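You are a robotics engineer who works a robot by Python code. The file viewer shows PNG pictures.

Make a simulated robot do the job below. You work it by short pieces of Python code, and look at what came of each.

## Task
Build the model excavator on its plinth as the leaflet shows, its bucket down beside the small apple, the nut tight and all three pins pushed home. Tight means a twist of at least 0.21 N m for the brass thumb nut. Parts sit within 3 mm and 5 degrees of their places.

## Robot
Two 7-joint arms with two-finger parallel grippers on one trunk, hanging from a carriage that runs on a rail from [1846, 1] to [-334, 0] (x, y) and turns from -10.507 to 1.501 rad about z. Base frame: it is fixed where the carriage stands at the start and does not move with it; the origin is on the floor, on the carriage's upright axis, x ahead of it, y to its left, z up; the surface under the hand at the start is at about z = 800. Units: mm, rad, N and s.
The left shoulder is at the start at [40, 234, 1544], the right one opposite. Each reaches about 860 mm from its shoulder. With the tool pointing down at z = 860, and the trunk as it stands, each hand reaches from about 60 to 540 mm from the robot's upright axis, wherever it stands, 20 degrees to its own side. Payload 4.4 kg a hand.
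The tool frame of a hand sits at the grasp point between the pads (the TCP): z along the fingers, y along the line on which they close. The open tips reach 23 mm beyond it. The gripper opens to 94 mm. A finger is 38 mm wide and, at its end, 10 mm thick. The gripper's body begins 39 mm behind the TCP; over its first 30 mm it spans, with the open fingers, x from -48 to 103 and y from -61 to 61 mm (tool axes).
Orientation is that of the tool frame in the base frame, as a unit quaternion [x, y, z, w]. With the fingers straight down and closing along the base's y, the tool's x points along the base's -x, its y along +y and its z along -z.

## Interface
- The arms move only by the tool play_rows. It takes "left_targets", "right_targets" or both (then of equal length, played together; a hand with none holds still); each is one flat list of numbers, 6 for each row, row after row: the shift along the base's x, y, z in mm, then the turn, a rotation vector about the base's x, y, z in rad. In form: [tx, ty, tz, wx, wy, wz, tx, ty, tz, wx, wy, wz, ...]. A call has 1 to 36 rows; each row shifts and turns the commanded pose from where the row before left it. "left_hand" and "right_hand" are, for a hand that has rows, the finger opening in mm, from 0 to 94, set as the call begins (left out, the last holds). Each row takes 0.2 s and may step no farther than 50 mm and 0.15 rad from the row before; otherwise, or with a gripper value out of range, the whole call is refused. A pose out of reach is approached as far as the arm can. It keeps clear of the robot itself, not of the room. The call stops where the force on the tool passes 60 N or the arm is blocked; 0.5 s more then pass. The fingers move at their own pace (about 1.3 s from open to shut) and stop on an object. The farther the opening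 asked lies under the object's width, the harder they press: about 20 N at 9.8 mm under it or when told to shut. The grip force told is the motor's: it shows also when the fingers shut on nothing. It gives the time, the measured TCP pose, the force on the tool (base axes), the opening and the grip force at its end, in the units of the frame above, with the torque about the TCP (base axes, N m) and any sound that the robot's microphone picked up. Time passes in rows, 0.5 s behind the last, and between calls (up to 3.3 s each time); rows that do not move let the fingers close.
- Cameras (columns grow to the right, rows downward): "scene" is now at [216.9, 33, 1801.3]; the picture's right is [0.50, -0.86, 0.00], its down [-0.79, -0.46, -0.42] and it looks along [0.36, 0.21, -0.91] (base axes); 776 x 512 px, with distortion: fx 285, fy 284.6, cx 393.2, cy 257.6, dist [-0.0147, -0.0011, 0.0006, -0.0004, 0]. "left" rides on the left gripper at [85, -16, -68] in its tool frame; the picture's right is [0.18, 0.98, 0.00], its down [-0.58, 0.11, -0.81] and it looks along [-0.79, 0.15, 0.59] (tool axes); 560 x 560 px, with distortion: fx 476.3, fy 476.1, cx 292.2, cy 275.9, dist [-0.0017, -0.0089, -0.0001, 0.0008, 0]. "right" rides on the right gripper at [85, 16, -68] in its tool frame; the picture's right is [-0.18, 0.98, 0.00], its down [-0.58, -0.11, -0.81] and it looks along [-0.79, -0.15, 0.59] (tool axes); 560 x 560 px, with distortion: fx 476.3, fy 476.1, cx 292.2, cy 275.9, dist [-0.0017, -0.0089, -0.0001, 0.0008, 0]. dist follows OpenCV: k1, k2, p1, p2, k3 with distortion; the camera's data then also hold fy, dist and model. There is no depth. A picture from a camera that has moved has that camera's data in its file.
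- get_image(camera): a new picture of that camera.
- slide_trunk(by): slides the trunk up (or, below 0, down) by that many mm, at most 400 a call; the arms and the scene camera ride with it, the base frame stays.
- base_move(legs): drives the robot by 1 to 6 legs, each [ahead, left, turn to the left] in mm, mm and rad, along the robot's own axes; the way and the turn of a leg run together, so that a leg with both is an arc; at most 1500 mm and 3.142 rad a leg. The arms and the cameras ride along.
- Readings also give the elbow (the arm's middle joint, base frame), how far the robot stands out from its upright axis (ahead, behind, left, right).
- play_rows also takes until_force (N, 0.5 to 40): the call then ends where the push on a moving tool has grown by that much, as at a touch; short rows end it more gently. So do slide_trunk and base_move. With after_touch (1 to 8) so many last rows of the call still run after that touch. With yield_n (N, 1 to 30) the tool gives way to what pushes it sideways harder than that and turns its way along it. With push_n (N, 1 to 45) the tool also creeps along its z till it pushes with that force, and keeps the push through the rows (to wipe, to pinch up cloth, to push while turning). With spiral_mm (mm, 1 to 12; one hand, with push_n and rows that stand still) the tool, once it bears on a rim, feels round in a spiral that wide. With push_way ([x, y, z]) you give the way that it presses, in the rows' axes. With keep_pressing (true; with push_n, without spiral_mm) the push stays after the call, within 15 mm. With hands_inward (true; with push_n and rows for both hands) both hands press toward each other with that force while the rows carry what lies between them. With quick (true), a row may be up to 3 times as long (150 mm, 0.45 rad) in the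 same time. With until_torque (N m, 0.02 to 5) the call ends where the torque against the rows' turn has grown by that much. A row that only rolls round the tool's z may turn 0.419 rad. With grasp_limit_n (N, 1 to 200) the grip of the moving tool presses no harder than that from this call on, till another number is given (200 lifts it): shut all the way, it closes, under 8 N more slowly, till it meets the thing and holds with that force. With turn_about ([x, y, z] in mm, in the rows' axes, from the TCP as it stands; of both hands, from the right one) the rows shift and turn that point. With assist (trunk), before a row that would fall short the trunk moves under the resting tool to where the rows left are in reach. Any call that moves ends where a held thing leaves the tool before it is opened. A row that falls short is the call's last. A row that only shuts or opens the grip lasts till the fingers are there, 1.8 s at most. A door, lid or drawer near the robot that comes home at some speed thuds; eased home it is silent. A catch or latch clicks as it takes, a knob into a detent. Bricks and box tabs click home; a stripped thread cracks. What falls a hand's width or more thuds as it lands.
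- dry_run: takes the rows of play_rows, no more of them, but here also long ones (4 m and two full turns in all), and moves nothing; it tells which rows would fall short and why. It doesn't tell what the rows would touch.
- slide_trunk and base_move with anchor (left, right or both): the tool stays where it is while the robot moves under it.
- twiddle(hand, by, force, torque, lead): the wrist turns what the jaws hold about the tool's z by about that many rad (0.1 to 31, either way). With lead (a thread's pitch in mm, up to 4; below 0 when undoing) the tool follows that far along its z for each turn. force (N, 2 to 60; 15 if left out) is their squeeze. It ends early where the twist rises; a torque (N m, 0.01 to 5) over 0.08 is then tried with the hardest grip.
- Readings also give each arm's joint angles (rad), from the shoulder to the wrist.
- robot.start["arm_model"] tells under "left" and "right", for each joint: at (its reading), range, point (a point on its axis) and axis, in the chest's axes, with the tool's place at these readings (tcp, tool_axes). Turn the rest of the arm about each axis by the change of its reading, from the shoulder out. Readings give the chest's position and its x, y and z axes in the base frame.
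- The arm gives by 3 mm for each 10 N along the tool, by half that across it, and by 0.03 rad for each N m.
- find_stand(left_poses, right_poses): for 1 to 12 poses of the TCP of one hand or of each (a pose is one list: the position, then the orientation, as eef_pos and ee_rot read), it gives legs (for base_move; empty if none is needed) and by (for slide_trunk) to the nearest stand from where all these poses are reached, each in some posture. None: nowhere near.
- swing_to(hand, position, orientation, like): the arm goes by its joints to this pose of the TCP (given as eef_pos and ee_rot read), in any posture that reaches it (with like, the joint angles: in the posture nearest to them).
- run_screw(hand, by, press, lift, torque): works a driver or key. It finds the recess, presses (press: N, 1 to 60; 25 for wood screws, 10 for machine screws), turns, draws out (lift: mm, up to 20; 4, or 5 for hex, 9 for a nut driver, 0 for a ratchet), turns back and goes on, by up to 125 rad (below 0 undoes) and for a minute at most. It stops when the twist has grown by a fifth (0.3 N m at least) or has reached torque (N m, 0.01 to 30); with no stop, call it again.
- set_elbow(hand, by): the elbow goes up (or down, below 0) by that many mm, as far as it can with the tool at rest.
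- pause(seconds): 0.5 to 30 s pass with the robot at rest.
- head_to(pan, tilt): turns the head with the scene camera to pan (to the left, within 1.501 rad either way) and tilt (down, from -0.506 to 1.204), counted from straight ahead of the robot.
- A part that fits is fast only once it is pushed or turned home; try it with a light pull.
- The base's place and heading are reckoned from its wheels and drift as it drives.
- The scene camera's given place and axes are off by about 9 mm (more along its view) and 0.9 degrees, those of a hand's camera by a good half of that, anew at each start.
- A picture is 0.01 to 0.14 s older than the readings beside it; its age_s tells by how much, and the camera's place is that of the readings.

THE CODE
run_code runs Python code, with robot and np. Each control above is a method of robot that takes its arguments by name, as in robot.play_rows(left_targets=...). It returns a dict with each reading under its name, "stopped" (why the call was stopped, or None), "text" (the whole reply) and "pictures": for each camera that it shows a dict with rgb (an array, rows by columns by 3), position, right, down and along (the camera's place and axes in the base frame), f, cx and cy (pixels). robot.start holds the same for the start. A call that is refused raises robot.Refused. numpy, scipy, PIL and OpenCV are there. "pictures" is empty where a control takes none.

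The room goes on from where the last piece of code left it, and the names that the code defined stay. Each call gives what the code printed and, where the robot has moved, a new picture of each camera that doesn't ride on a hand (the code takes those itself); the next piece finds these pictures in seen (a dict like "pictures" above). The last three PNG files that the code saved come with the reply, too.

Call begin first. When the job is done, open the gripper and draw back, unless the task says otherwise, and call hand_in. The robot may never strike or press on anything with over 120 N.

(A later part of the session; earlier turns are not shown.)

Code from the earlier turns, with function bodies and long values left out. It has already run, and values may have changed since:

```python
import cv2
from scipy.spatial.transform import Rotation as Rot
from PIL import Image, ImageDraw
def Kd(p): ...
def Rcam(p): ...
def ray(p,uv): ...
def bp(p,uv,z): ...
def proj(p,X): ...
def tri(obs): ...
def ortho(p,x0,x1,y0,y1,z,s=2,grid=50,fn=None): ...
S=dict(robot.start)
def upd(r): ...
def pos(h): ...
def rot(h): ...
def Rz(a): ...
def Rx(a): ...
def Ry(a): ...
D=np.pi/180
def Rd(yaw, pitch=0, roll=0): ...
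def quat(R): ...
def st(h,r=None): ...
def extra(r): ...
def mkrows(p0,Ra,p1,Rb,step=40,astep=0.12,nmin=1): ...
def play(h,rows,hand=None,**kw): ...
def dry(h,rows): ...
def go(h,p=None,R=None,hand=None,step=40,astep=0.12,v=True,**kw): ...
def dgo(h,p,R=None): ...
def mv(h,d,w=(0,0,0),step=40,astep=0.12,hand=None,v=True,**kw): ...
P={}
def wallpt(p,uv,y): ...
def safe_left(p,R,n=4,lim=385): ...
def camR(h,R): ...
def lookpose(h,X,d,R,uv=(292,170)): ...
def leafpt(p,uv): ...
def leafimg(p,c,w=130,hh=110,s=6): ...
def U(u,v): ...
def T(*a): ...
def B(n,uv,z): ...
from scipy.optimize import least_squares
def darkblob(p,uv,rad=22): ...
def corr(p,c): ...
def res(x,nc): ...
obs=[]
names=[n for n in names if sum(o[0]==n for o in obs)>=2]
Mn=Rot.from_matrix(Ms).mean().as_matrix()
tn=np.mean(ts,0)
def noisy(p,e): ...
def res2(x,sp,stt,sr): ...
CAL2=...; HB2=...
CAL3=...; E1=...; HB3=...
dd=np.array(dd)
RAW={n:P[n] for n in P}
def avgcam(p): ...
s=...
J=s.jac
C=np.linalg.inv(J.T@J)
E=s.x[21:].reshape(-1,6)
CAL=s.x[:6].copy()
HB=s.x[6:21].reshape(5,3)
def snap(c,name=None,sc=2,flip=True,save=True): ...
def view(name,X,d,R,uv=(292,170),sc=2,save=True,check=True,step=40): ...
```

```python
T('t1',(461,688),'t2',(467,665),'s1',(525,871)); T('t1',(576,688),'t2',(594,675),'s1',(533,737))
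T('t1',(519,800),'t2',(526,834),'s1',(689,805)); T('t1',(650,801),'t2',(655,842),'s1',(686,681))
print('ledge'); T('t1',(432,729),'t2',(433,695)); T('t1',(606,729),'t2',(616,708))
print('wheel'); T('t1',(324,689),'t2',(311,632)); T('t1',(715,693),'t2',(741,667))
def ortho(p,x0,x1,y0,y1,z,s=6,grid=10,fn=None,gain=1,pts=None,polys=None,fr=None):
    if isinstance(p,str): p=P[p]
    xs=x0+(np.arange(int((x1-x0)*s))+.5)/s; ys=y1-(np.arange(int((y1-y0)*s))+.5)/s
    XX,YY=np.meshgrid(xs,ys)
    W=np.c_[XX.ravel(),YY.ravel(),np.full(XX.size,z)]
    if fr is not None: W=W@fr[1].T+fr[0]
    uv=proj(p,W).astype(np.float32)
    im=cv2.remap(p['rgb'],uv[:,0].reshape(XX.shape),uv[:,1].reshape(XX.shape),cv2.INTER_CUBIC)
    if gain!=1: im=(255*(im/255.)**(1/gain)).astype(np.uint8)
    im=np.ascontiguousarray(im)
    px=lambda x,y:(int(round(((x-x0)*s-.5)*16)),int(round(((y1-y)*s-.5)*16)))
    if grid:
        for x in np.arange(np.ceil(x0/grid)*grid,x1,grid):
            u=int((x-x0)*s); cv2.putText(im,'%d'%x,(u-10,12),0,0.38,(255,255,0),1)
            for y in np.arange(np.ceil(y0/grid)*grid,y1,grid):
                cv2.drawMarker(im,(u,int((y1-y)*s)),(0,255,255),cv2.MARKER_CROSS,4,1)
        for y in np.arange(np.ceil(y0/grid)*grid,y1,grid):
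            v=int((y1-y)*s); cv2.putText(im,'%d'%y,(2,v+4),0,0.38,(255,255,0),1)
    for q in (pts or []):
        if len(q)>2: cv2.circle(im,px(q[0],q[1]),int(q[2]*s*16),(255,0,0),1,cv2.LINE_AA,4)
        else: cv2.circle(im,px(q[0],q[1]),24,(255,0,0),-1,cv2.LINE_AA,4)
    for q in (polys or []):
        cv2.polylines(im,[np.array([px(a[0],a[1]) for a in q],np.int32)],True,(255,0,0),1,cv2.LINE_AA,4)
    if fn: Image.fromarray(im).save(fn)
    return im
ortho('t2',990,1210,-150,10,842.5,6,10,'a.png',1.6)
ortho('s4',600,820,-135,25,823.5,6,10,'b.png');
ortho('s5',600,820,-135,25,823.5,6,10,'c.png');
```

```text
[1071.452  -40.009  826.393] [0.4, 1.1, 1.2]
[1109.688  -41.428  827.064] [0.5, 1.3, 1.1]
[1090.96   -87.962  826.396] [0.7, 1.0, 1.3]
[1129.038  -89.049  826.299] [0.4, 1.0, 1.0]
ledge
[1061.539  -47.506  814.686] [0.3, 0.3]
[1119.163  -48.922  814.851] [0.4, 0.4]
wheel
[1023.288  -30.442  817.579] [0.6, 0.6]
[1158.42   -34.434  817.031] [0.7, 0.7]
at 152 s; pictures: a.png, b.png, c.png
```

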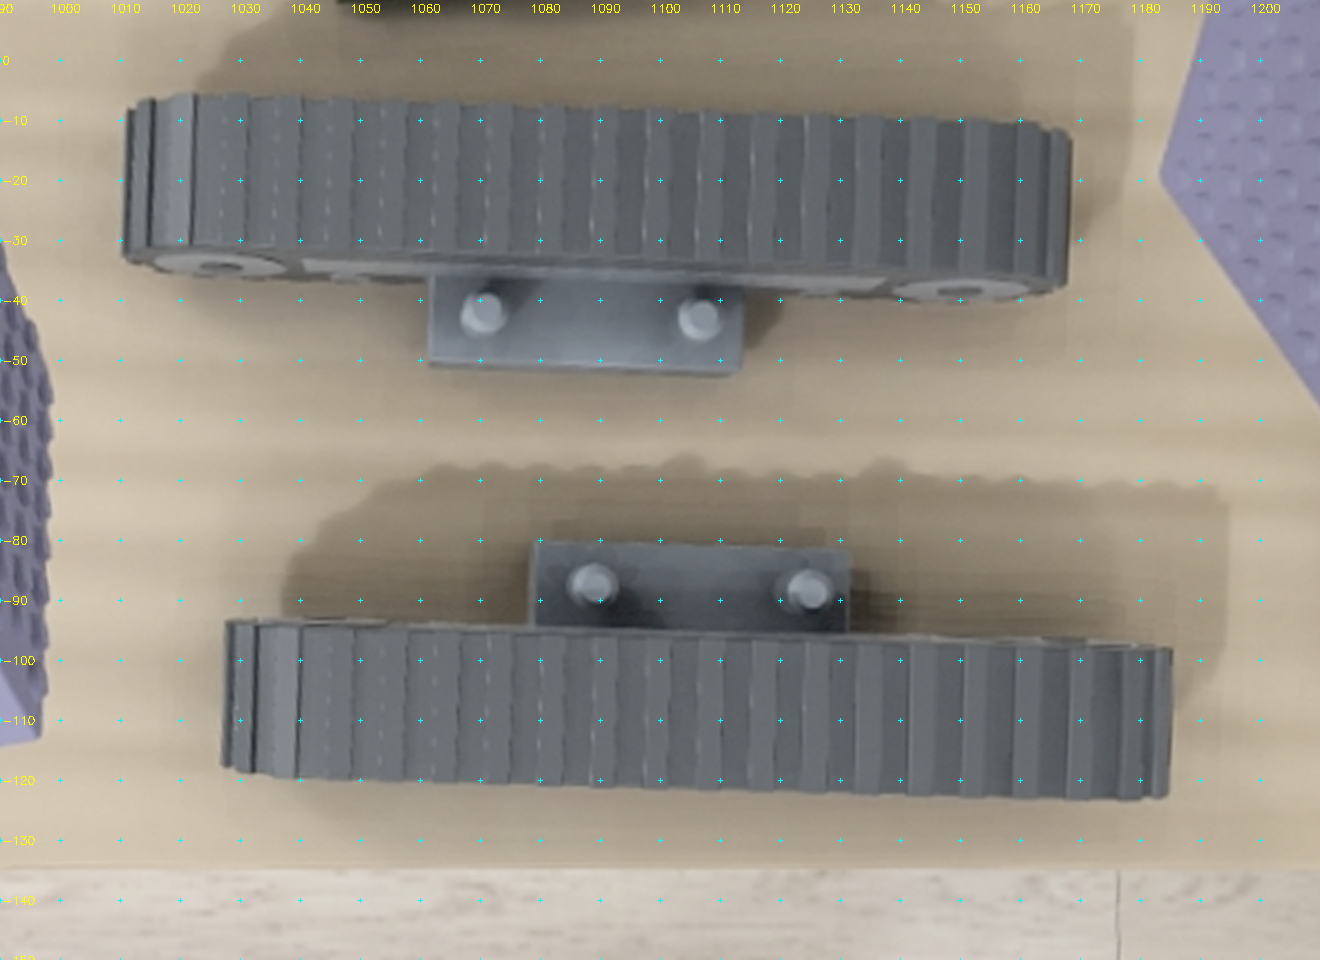

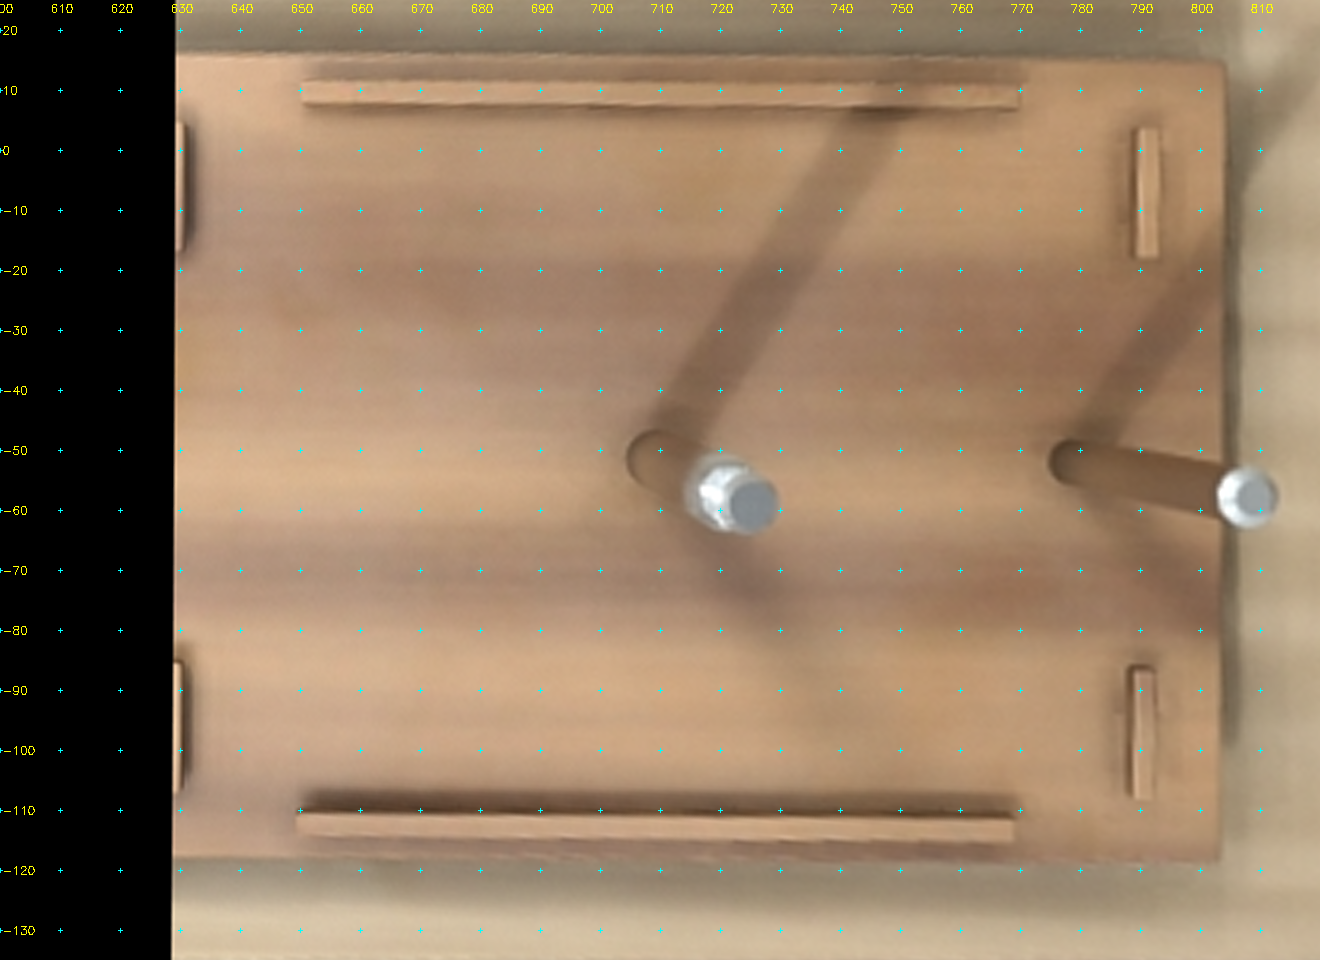

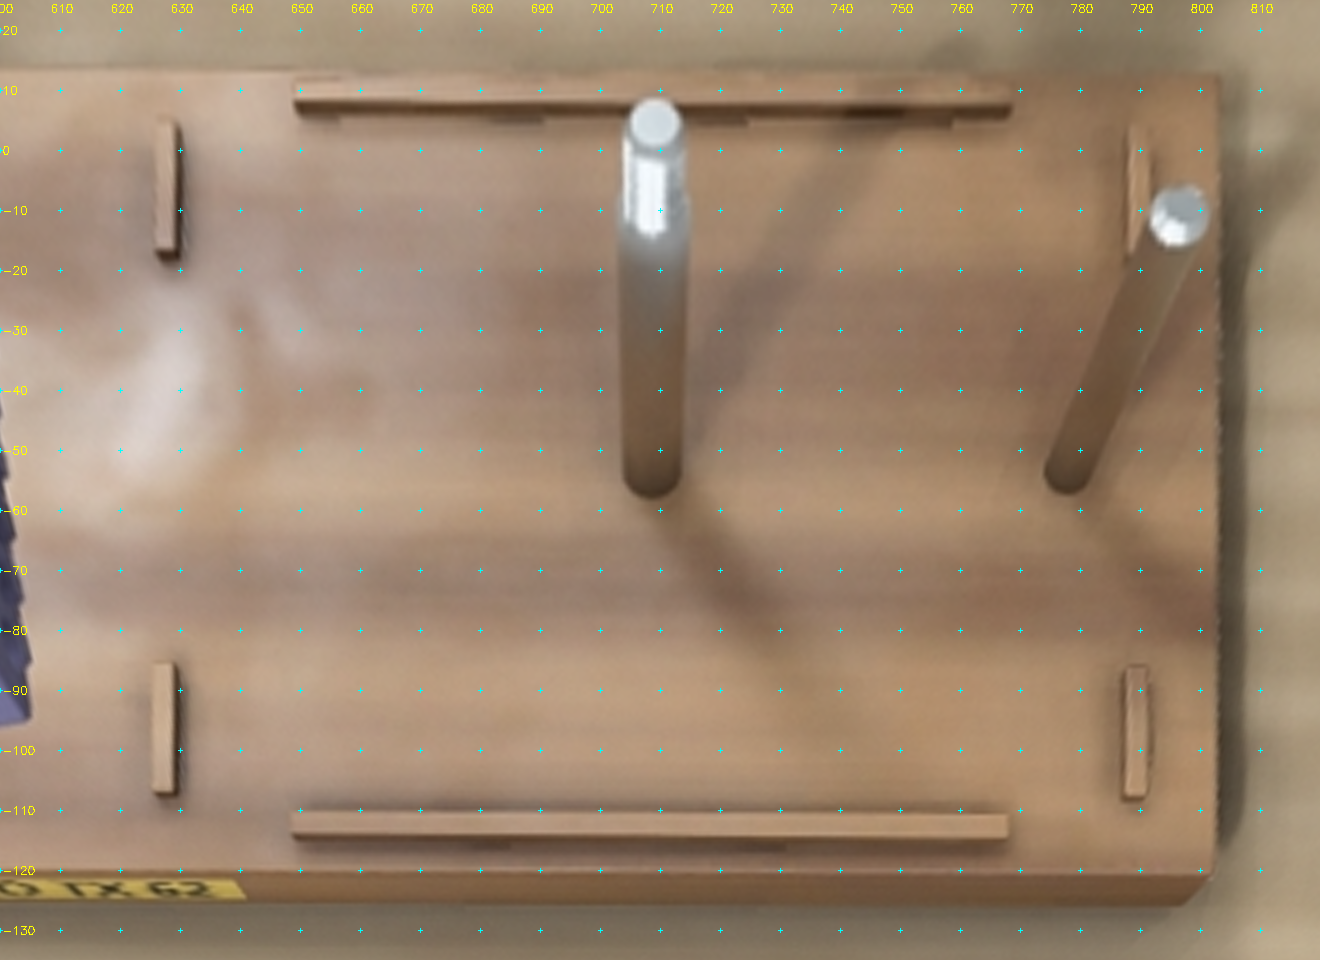

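```python
def seg(a,b,step=2.,trim=0.8):
    a=np.array(a,float);b=np.array(b,float);L=np.linalg.norm(b-a);t=(b-a)/L
    n=max(2,int((L-2*trim)/step)+1); s=np.linspace(trim,L-trim,n)
    return np.c_[a+np.outer(s,t),np.tile(t,(n,1))]
def rect(x0,x1,y0,y1,z,step=2.):
    c=[(x0,y0,z),(x1,y0,z),(x1,y1,z),(x0,y1,z)]
    return np.vstack([seg(c[i],c[(i+1)%4],step) for i in range(4)])
def circ(c,r,n=24,ax='z',a0=0,a1=360):
    a=np.radians(np.linspace(a0,a1,n,endpoint=(a1-a0)<360)); e1,e2={'z':((1,0,0),(0,1,0)),'y':((1,0,0),(0,0,1)),'x':((0,1,0),(0,0,1))}[ax]
    e1=np.array(e1);e2=np.array(e2)
    return np.c_[np.array(c)+r*(np.outer(np.cos(a),e1)+np.outer(np.sin(a),e2)),np.outer(-np.sin(a),e1)+np.outer(np.cos(a),e2)]
def xf(E,t,R): return np.c_[E[:,:3]@R.T+t,E[:,3:]@R.T]
def prep(p):
    if 'g' not in p:
        f=np.sqrt(p['rgb'].astype(np.float32)/255)*255
        p['g']=cv2.GaussianBlur(f,(0,0),0.6)
        c=cv2.GaussianBlur(p['rgb'].astype(np.float32),(0,0),1.5)
        m=(c[...,2]>c[...,1]*1.13+3)&(c[...,0]>c[...,1]*0.98)&(c[...,2]>c[...,0]*1.08)
        m=cv2.morphologyEx(m.astype(np.uint8),cv2.MORPH_OPEN,np.ones((5,5),np.uint8))
        m=cv2.dilate(m,np.ones((7,7),np.uint8))>0
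        if p['rgb'].shape[1]==560:
            vv,uu=np.mgrid[:560,:560]
            m|=vv>(385-(48/560)*uu-3) if not p.get('left') else vv>420
        p['mask']=m
    return p
def measure(p,E,rng,minq=3.0):
    prep(p); uv=proj(p,E[:,:3]); d=proj(p,E[:,:3]+0.2*E[:,3:])-uv; d/=np.linalg.norm(d,axis=1)[:,None]+1e-9
    nrm=np.c_[-d[:,1],d[:,0]]; s=np.arange(-rng-1,rng+1.01,0.25)
    acc=0
    for k in (-1,0,1):
        q=(uv+k*d)[:,None,:]+s[None,:,None]*nrm[:,None,:]
        acc=acc+cv2.remap(p['g'],q[...,0].astype(np.float32),q[...,1].astype(np.float32),cv2.INTER_CUBIC,borderMode=cv2.BORDER_REPLICATE)/3
    g=np.linalg.norm(acc[:,4:]-acc[:,:-4],axis=2); ss=s[2:-2]
    loc=(g[:,1:-1]>=g[:,:-2])&(g[:,1:-1]>=g[:,2:])
    sc=np.where(loc,g[:,1:-1]*np.exp(-0.5*(ss[1:-1]/rng)**2),0); i=sc.argmax(1)+1; ii=np.arange(len(E))
    a,b,c=g[ii,i-1],g[ii,i],g[ii,i+1]; off=ss[i]+0.25*np.clip(0.5*(a-c)/(a-2*b+c-1e-9),-.5,.5)
    Hh,Ww=p['mask'].shape
    ok=(uv[:,0]>3)&(uv[:,0]<Ww-4)&(uv[:,1]>3)&(uv[:,1]<Hh-4)
    ok&=~p['mask'][np.clip(uv[:,1].astype(int),0,Hh-1),np.clip(uv[:,0].astype(int),0,Ww-1)]
    ok&=(sc.max(1)>0)&(b>minq)
    return uv+off[:,None]*nrm,nrm,ok,np.minimum(b/12,1)
def fit(model,x0,views,rngs=(6,4,2.5,1.5,1.5),shift=False,v=True,prior=None):
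    # model(x,p)-> world edges ; shift: let every view have its own 0.4 mm place error
    ps=[P[n] if isinstance(n,str) else n for n in views]; x=np.array(x0,float); nx=len(x); z=np.r_[x,np.zeros(3*len(ps) if shift else 0)]
    def cam(z,i):
        if not shift: return ps[i]
        prep(ps[i]); q=dict(ps[i]); q['position']=ps[i]['position']+z[nx+3*i:nx+3*i+3]; return q
    for rng in rngs:
        M=[measure(cam(z,i),model(z[:nx],ps[i]),rng) for i in range(len(ps))]
        def f(z):
            o=[(((proj(cam(z,i),model(z[:nx],ps[i])[:,:3])-m[0])*m[1]).sum(1)*m[3])[m[2]] for i,m in enumerate(M)]
            if shift: o.append(z[nx:]/0.4*0.5)
            o.append((z[:nx]-x)*(1e-3 if prior is None else np.array(prior)))
            return np.concatenate(o)
        s=least_squares(f,z,loss='cauchy',f_scale=max(0.4,rng/4),diff_step=None,x_scale='jac'); z=s.x
    n=sum(m[2].sum() for m in M); r=s.fun[:n]
    if v: print('fit',z[:nx],'n',n,'inl %.2f'%np.mean(abs(r)<0.6),'med %.2f'%np.median(abs(r)),('shifts',z[nx:].reshape(-1,3).round(2).tolist()) if shift else '')
    return z[:nx]
def show(p,E=None,fn='o.png',box=None,sc=None,gain=1,extra=None,margin=25):
    if isinstance(p,str): p=P[p]
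    Hh,Ww=p['rgb'].shape[:2]; flip=Ww==560
    im=p['rgb'][::-1,::-1] if flip else p['rgb']
    f=lambda X:(np.array([Ww-1,Hh-1])-proj(p,X[:,:3])) if flip else proj(p,X[:,:3])
    if box is None:
        uv=f(E); box=(max(0,int(uv[:,0].min())-margin),max(0,int(uv[:,1].min())-margin),min(Ww,int(uv[:,0].max())+margin),min(Hh,int(uv[:,1].max())+margin))
    else: box=tuple(int(b//2) for b in box)
    x0,y0,x1,y1=box
    if sc is None: sc=max(2,min(10,int(1100/max(x1-x0,y1-y0))))
    im=cv2.resize(np.ascontiguousarray(im[y0:y1,x0:x1]),None,fx=sc,fy=sc,interpolation=cv2.INTER_CUBIC)
    if gain!=1: im=(255*(im/255.)**(1/gain)).astype(np.uint8)
    for X,col in ((E,(255,0,0)),(extra,(0,255,255))):
        if X is None: continue
        for u,v in f(np.array(X,float)):
            if abs(u)<5000: cv2.circle(im,(int(((u-x0+.5)*sc-.5)*16),int(((v-y0+.5)*sc-.5)*16)),18,col,-1,cv2.LINE_AA,4)
    stp=20 if sc>=5 else 50
    for u in range(int(np.ceil(2*x0/stp))*stp,2*x1,stp):
        a=int((u+.5-2*x0)*sc/2); cv2.line(im,(a,0),(a,6),(255,255,0)); cv2.putText(im,str(u),(a-10,17),0,0.35,(255,255,0))
    for u in range(int(np.ceil(2*y0/stp))*stp,2*y1,stp):
        a=int((u+.5-2*y0)*sc/2); cv2.line(im,(0,a),(6,a),(255,255,0)); cv2.putText(im,str(u),(8,a+4),0,0.35,(255,255,0))
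    if fn: Image.fromarray(im).save(fn)
    return im
def plinthE(a=(59,63,60,79,82.5,34,56,3.,67,95.5)):
    yi,yo,xl,xi,xo,y0,y1,h,w,xe=a
    return np.vstack([rect(-xl,xl,yi,yo,h),rect(-xl,xl,-yo,-yi,h)]+[rect(*sorted((sx*xi,sx*xo)),*sorted((sy*y0,sy*y1)),h) for sx in(-1,1) for sy in(-1,1)]+[seg((-100,w,0),(xe,w,0)),seg((-100,-w,0),(xe,-w,0)),seg((xe,-w,0),(xe,w,0))])
m=lambda x,p: xf(plinthE(x[4:]),x[:3],Rz(x[3]*D))
view('s6',(710,-50,825),290,Rd(100,-38),save=False)
view('s7',(710,-50,825),300,Rd(10,-12),save=False)
view('s8',(710,-50,825),300,Rd(170,-25),save=False)
x=fit(m,[709,-51.8,820.5,-0.4,59,63,60,79,82.5,34,56,3.,67,95.5],['s4','s5','s6','s7','s8'],shift=True,rngs=(4,3,2,1.5,1.5))
show('s6',m(x,0),'a.png')
```

```text
s6 [ 687.178  -42.242 1009.197]
s7 [ 635.661  -42.69  1002.522]
s8 [ 738.458  -75.462 1013.237]
Traceback (most recent call last):
  File "code30", line 90, in <module>
    x=fit(m,[709,-51.8,820.5,-0.4,59,63,60,79,82.5,34,56,3.,67,95.5],['s4','s5','s6','s7','s8'],shift=True,rngs=(4,3,2,1.5,1.5))
  File "code30", line 56, in fit
    s=least_squares(f,z,loss='cauchy',f_scale=max(0.4,rng/4),diff_step=None,x_scale='jac'); z=s.x
  File "code30", line 52, in f
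    o=[(((proj(cam(z,i),model(z[:nx],ps[i])[:,:3])-m[0])*m[1]).sum(1)*m[3])[m[2]] for i,m in enumerate(M)]
          ~~~~~~~~~~~~~~~~~~~~~~~~~~~~~~~~~~~~~~~~^~~~~
ValueError: operands could not be broadcast together with shapes (604,2) (613,2)
at 165 s; pictures: scene
```

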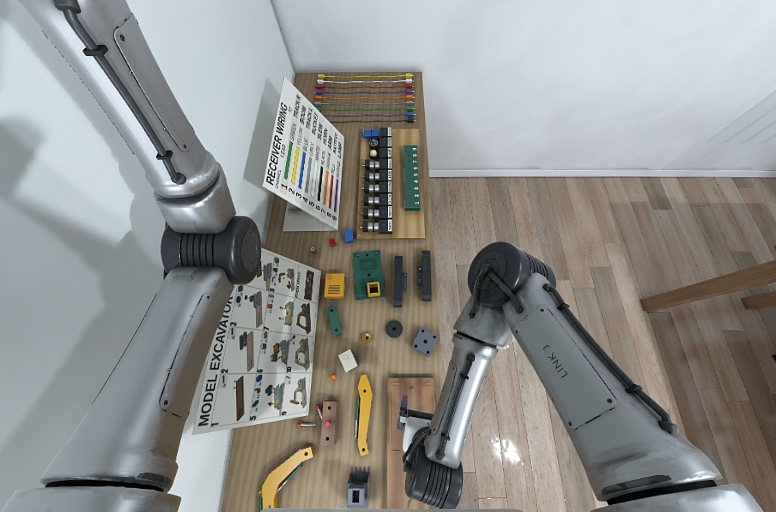

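```python
_NS={'rec':None,'i':0,'play':False}
def seg(a,b,step=2.,trim=0.8):
    a=np.array(a,float);b=np.array(b,float);L=np.linalg.norm(b-a);t=(b-a)/L
    n=max(2,int((L-2*trim)/step)+1)
    if _NS['rec'] is not None:
        if _NS['play']: n=_NS['rec'][_NS['i']]; _NS['i']+=1
        else: _NS['rec'].append(n)
    s=np.linspace(trim,L-trim,n)
    return np.c_[a+np.outer(s,t),np.tile(t,(n,1))]
_fit=fit
def fit(model,x0,views,**kw):
    rec={}
    def mm(x,p):
        k=id(p['rgb'])
        _NS.update(rec=rec.setdefault(k,[]),i=0,play=(k,'d') in rec); rec[(k,'d')]=1
        try: return model(x,p)
        finally: _NS['rec']=None
    return _fit(mm,x0,views,**kw)
x=fit(m,[709,-51.8,820.5,-0.4,59,63,60,79,82.5,34,56,3.,67,95.5],['s4','s5','s6','s7','s8'],shift=True,rngs=(4,3,2,1.5,1.5))
show('s6',m(x,0),'a.png');
```

```text
fit [708.657 -52.299 820.513  -0.347  58.813  62.534  59.38   78.976  82.369  34.257  55.375   4.46   67.343  95.467] n 2883 inl 0.91 med 0.17 ('shifts', [[-0.51, -0.74, -0.95], [0.1, -0.06, -0.11], [0.0, -0.12, 0.15], [0.09, 0.37, -1.12], [-0.04, 0.15, 0.26]])
at 165 s; pictures: a.png
```

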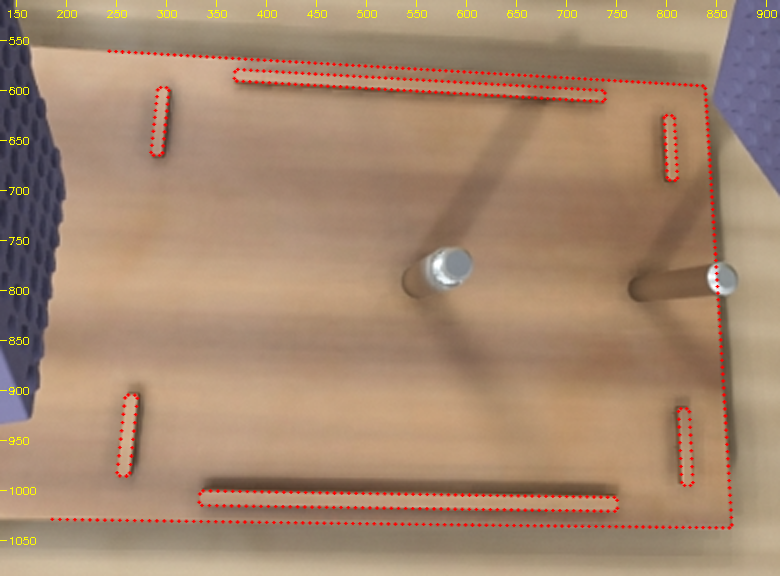

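```python
PLA=x[4:].copy(); PL=np.array([708.7,-52.2,820.7]); PLyaw=-0.35
def trackE(sg,a):
    # frame: origin midway between the pegs on the ground; body lies on side sg
    yi,yo,h,yl,xl,hl,hp,rp=a
    return np.vstack([seg((-66,sg*yi,h),(66,sg*yi,h)),seg((-66,sg*yo,h),(66,sg*yo,h)),seg((-xl,-sg*yl,hl),(xl,-sg*yl,hl)),seg((-xl,-sg*yl,hl),(-xl,sg*5,hl)),seg((xl,-sg*yl,hl),(xl,sg*5,hl)),circ((19,0,hp),rp,16),circ((-19,0,hp),rp,16)])
a0=[8,34,34,8,29,14,26,2.3]
mA=lambda x,p: xf(trackE(1,x[3:]),np.r_[x[:2],800.7],Rz(x[2]*D))
xA=fit(mA,[1090.5,-40.7,-1.8]+a0,['s1','t1','t2'],shift=True,rngs=(3,2,1.5,1.5))
mB=lambda x,p: xf(trackE(-1,x[3:]),np.r_[x[:2],800.7],Rz(x[2]*D))
xB=fit(mB,[1110,-88.5,-1.6]+a0,['s1','t2'],shift=True,rngs=(3,2,1.5,1.5))
show('t2',np.vstack([mA(xA,0),mB(xB,0)]),'a.png',gain=1.6);show('t1',np.vstack([mA(xA,0),mB(xB,0)]),'b.png',gain=1.6);
```

```text
fit [1090.38   -41.311   -1.908    7.387   35.06    33.891    7.159   28.908   12.434   25.164    3.803] n 593 inl 0.83 med 0.22 ('shifts', [[-3.11, 0.12, 17.92], [0.1, 2.64, -2.65], [-0.06, -0.53, 0.03]])
fit [1110.561  -88.059   -1.52     7.894   36.473   32.237    7.358   28.476   20.031   31.175    3.422] n 406 inl 0.82 med 0.23 ('shifts', [[1.55, -0.1, -0.01], [-0.07, 0.1, 9.62]])
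at 165 s; pictures: a.png, b.png
```

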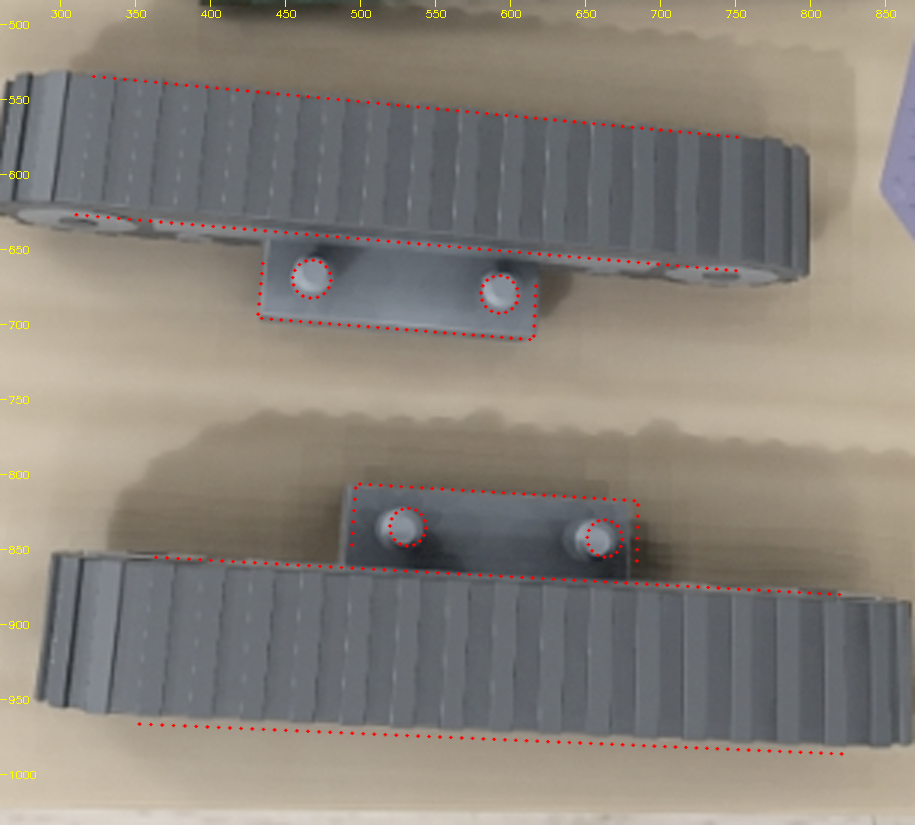

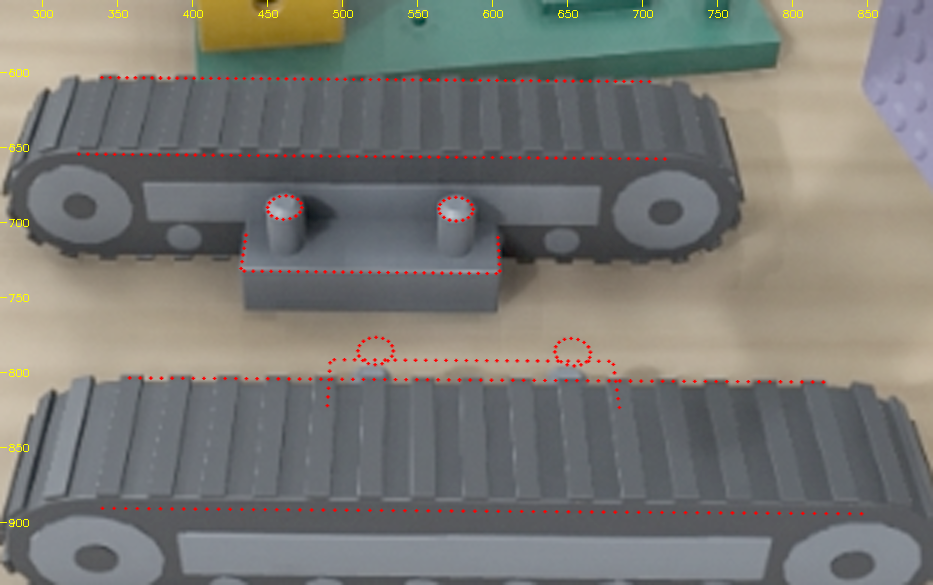

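```python
def _fit(model,x0,views,rngs=(6,4,2.5,1.5,1.5),shift=False,v=True,prior=None):
    ps=[P[n] if isinstance(n,str) else n for n in views]; x=np.array(x0,float); nx=len(x); z=np.r_[x,np.zeros(3*len(ps) if shift else 0)]
    def cam(z,i):
        if not shift: return ps[i]
        prep(ps[i]); q=dict(ps[i]); q['position']=ps[i]['position']+z[nx+3*i:nx+3*i+3]; return q
    for rng in rngs:
        M=[measure(cam(z,i),model(z[:nx],ps[i]),rng) for i in range(len(ps))]
        w0=np.concatenate([m[3][m[2]] for m in M])
        def r_(z): return np.concatenate([((proj(cam(z,i),model(z[:nx],ps[i])[:,:3])-m[0])*m[1]).sum(1)[m[2]] for i,m in enumerate(M)])
        pw=np.r_[np.full(nx,1e-2) if prior is None else np.array(prior,float),np.full(len(z)-nx,3.)]; z0=np.r_[x,np.zeros(len(z)-nx)]
        r=r_(z); J=np.array([(r_(z+1e-3*e)-r)/1e-3 for e in np.eye(len(z))]).T; dz=np.zeros(len(z))
        for it in range(12):
            w=w0/np.sqrt(1+((r+J@dz)/max(0.4,rng/4))**2) if it else w0/np.sqrt(1+(r/rng)**2)
            dz=np.linalg.lstsq(np.vstack([J*w[:,None],np.diag(pw)]),-np.r_[r*w,(z-z0)*pw],rcond=None)[0]
        z=z+dz
    r=r_(z)
    if v: print('fit',z[:nx],'n',len(r),'inl %.2f'%np.mean(abs(r)<0.6),'med %.2f'%np.median(abs(r)),('shifts',z[nx:].reshape(-1,3).round(2).tolist()) if shift else '')
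    return z[:nx]
a0=[8,34,34,7.3,29,14,24.5,3.7]
xA=fit(mA,[1090.5,-40.7,-1.8]+a0,['s1','t1','t2'],shift=True,rngs=(3,2,1.5,1.5))
xB=fit(lambda x,p:mB(np.r_[x,xA[3:]],p),[1110,-88.5,-1.6],['s1','t2'],shift=True,rngs=(3,2,1.5,1.5))
show('t2',np.vstack([mA(xA,0),mB(np.r_[xB,xA[3:]],0)]),'a.png',gain=1.6);
x=fit(m,np.r_[PL,PLyaw,PLA],['s4','s5','s6','s7','s8'],shift=True,rngs=(2,1.5,1.5))
```

```text
fit [1090.552  -41.03    -1.93     6.853   34.302   34.769    7.452   29.142   12.634   25.182    3.609] n 557 inl 0.76 med 0.26 ('shifts', [[-0.19, 0.39, 0.02], [0.21, 0.16, 0.1], [-0.02, -0.55, -0.13]])
fit [1110.267  -88.806   -1.491] n 406 inl 0.60 med 0.48 ('shifts', [[-0.29, 0.32, -0.13], [0.29, -0.32, 0.01]])
fit [708.764 -52.223 820.764  -0.348  58.835  62.559  59.387  79.003  82.394  34.277  55.404   4.474  67.349  95.531] n 2831 inl 0.87 med 0.19 ('shifts', [[-0.42, -0.63, -0.44], [0.21, -0.02, 0.2], [0.12, -0.05, 0.43], [0.09, 0.46, -0.63], [-0.0, 0.23, 0.44]])
at 165 s; pictures: a.png
```

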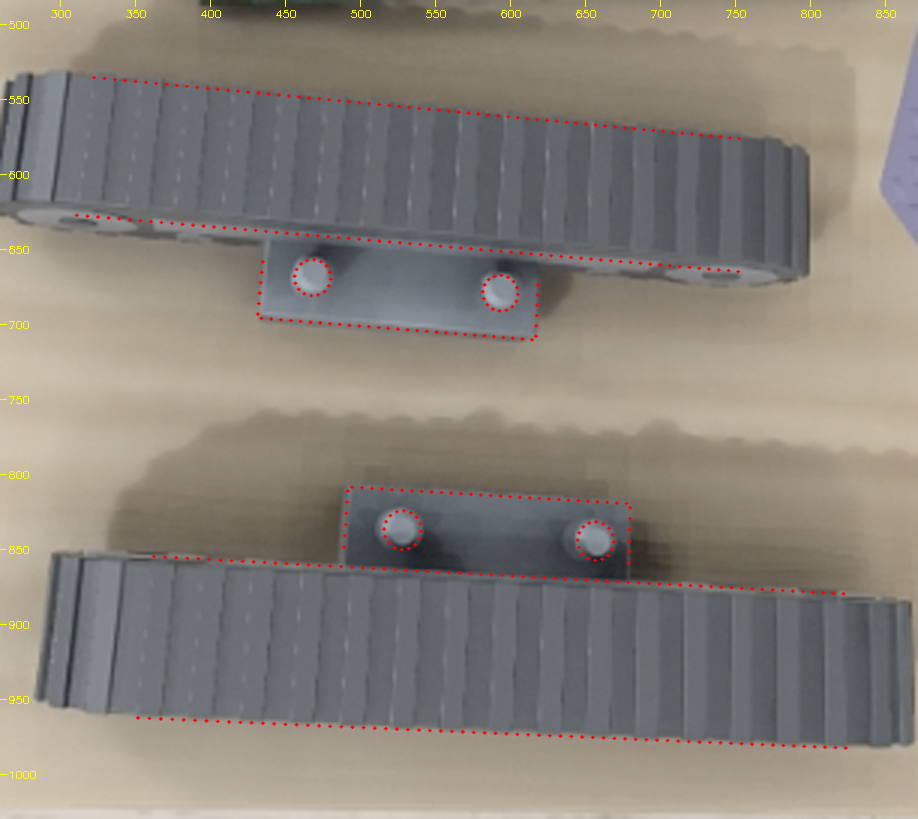

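```python
PL=np.array([708.76,-52.22,820.75]); PLyaw=-0.35; PLA=x[4:].copy()
def now(name=None,save=False,sc=2):
    p=snap('right',name,save=save,sc=sc); return p
def rerr(Ra,Rb): return Rot.from_matrix(Rb@Ra.T).as_rotvec()
def pgo(t,R,hand=None,tol=0.6,rtol=0.003,n=3,step=40,v=True,name=None,save=False,**kw):
    t=np.array(t,float)
    r=go('right',t,R,hand=hand,step=step,v=False,**kw)
    if r['stopped']: return None
    for i in range(n+1):
        p=now(name,save=save); e=t-p['tp']; w=rerr(p['tR'],R)
        if v: print('  err',e.round(2),(w*1000).round(1),'mrad')
        if (abs(e).max()<tol and abs(w).max()<rtol) or i==n: break
        r=mv('right',e*0.8,w,v=False)
        if r['stopped']: return None
    return p
go('right',(850,-30,1000),Rd(60,0),v=False)
p=pgo((850,20,900),Rd(0,0),hand=40,save=True,name='a')
for k in range(4):
    mv('right',(0,0,-2),v=False); p=now(); print(p['tp'],rerr(p['tR'],Rd(0,0))*1000)
```

```text
err [ 1.25  0.99 -0.83] [ 9.   0.4 -4.5] mrad
  err [0.42 0.42 0.67] [ 0.3 -2.6  4.4] mrad
  err [-0.84 -0.13 -0.14] [ 0.4 -2.4  4.3] mrad
  err [-0.28 -0.06 -0.15] [-9.  -1.5 -4. ] mrad
[848.653  20.855 898.547] [-9.224 -2.81  -6.081]
[849.685  19.959 896.686] [-8.606 -2.013 -6.669]
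[849.388  20.823 893.597] [-7.589 -1.928 -6.659]
[849.022  20.01  892.279] [-9.342 -2.026 -4.951]
at 179 s; pictures: scene, a.png
```

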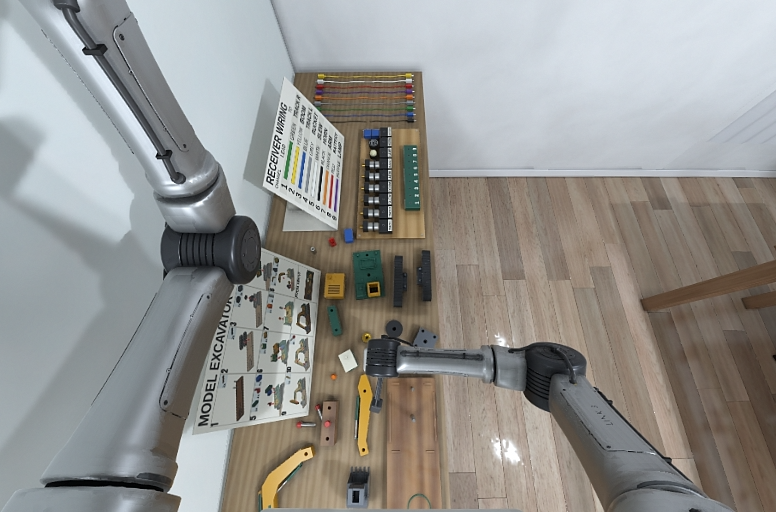

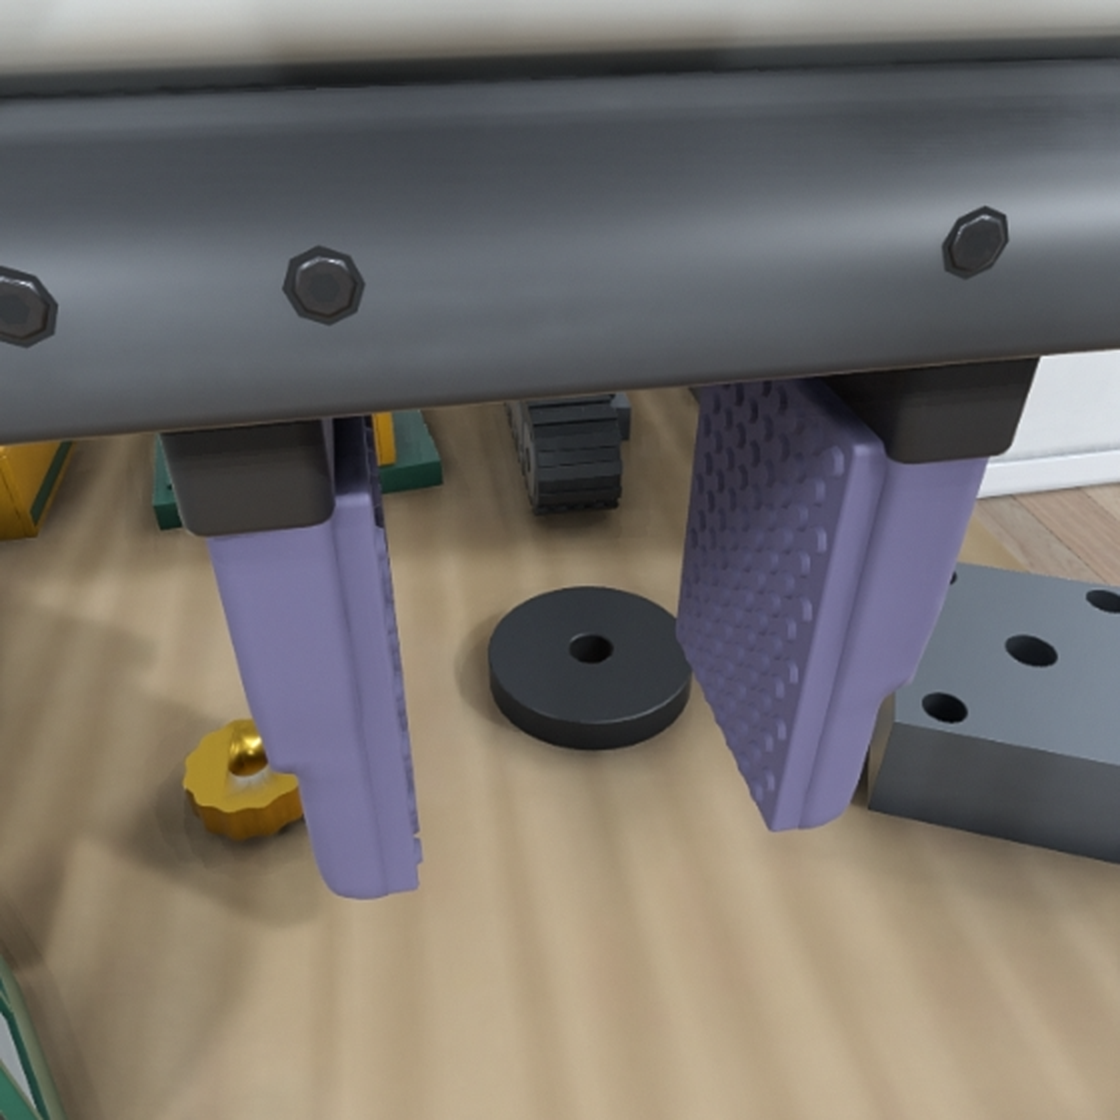

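```python
def toolpt(p,uv,ax,val):
    if isinstance(p,str): p=P[p]
    v=p['tR'].T@ray(p,U(*uv))[0]; o=p['tR'].T@(p['position']-p['tp'])
    return o+v*(val-o[ax])/v[ax]
print(S['right_grip_width'])
for uv in [(772,830),(840,822),(885,697),(912,682),(987,457),(1010,452),(865,445),(418,888),(335,893),(298,772),(272,768),(212,536),(368,495)]: print(uv,toolpt('a',uv,0,19))
print('on pad plane',toolpt('a',(772,830),1,-20),toolpt('a',(677,635),1,-20),toolpt('a',(865,445),1,-20),toolpt('a',(418,888),1,20))
go('right',(850,20,832),Rd(0,0))
r=mv('right',(0,0,-14),step=1,until_force=3)
p=now(); print(p['tp'],S['right_force'])
mv('right',(0,0,80))
```

```text
39.9
(772, 830) [ 19.    -20.638  20.918]
(840, 822) [ 19.    -29.242  21.487]
(885, 697) [ 19.    -30.331   1.266]
(912, 682) [ 19.    -33.01   -0.427]
(987, 457) [ 19.    -33.484 -27.513]
(1010, 452) [ 19.    -35.647 -27.789]
(865, 445) [ 19.    -21.317 -29.997]
(418, 888) [19.    20.67  21.113]
(335, 893) [19.    29.536 19.66 ]
(298, 772) [19.    30.569  0.129]
(272, 768) [19.    32.838 -0.908]
(212, 536) [ 19.     33.061 -27.644]
(368, 495) [ 19.     20.697 -29.955]
on pad plane [ 20.042 -20.     19.47 ] [-15.982 -20.     20.193] [ 21.114 -20.    -31.284] [ 51.439  20.    -24.058]
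right t 179.5 pos [849.   17.9 831.1] yaw -0.1 z [ 0.006 -0.004 -1.   ] F [1.1, -0.3, -0.3] T [0.0, 0.05, 0.0] w 39.9 gf 0.0 stop None
    j [0.473, 0.206, -1.614, 1.475, 0.48, -1.285, 1.463] elb [799.0, -279.6, 1114.8] out [637.0, 94.0, 306.0, 345.0] base [593.0, 0.5, -0.013] chest z 1444.8
   >> right joints allow a turn about the tool's z of: [2.443, -5.061]
right t 182.3 pos [849.7  18.8 822.4] yaw -0.2 z [ 0.004 -0.002 -1.   ] F [-0.3, 0.2, 0.3] T [-0.02, 0.05, 0.01] w 39.9 gf 0.0 stop stopped in row 12 (right hand): the force on the tool changed by as much as was asked; the commanded pose now lies on the row's line, as far along as the tool got
    j [0.466, 0.197, -1.611, 1.442, 0.478, -1.264, 1.452] elb [799.8, -276.8, 1112.1] out [637.0, 94.0, 306.0, 342.0] base [593.0, 0.5, -0.013] chest z 1444.6
   >> right joints allow a turn about the tool's z of: [2.443, -5.061]
   >> stopped in row 12 (right hand): the force on the tool changed by as much as was asked; the commanded pose now lies on the row's line, as far along as the tool got
[850.058  18.847 823.424] [0.2, -0.2, 1.0]
right t 183.8 pos [849.7  21.4 903.4] yaw -0.2 z [ 0.006 -0.002 -1.   ] F [-0.2, -0.8, 0.5] T [0.04, 0.01, 0.01] w 39.9 gf 0.0 stop None
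    j [0.522, 0.253, -1.578, 1.717, 0.518, -1.477, 1.518] elb [813.6, -299.7, 1121.9] out [637.0, 94.0, 306.0, 353.0] base [593.0, 0.5, -0.013] chest z 1444.6
   >> right joints allow a turn about the tool's z of: [2.443, -5.236]
at 184 s; pictures: scene
```

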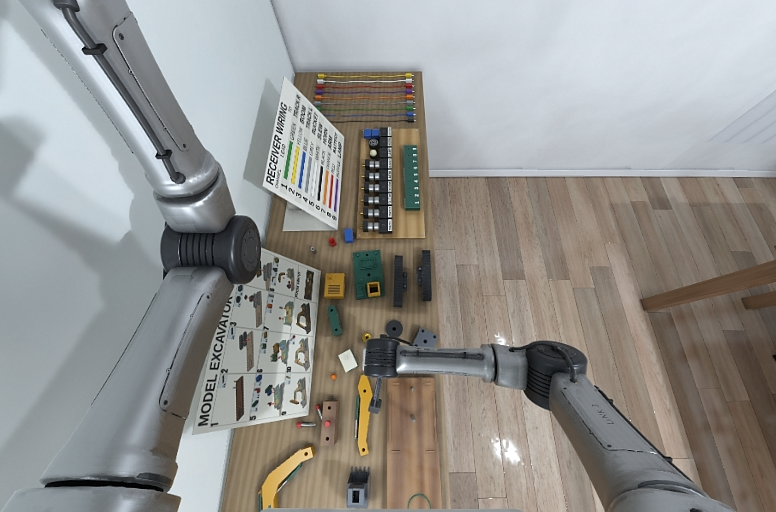

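```python
TIP=22.6
gA=np.r_[np.array([1090.5,-41.0])+21*Rz(-1.9*D)[:2,1],851.2]
dgo('right',gA,Rd(-1.9))
go('right',(900,0,930),Rd(-1.9),v=False)
p=pgo(gA+[0,0,40],Rd(-1.9),hand=40,n=1,name='a',save=True)
mA3=lambda x,p: mA(np.r_[x,xA[3:]],p)
x=fit(mA3,xA[:3],['a'],rngs=(4,2,1.5)); show('a',mA3(x,0),'b.png',gain=1.5);
```

```text
every row is in reach
  err [ 0.09  0.74 -2.18] [-3.3  1.8  2. ] mrad
  err [-1.06  0.6  -0.05] [5.  1.6 1.2] mrad
fit [1091.216  -40.736   -1.777] n 123 inl 0.54 med 0.50
at 188 s; pictures: scene, a.png, b.png
```

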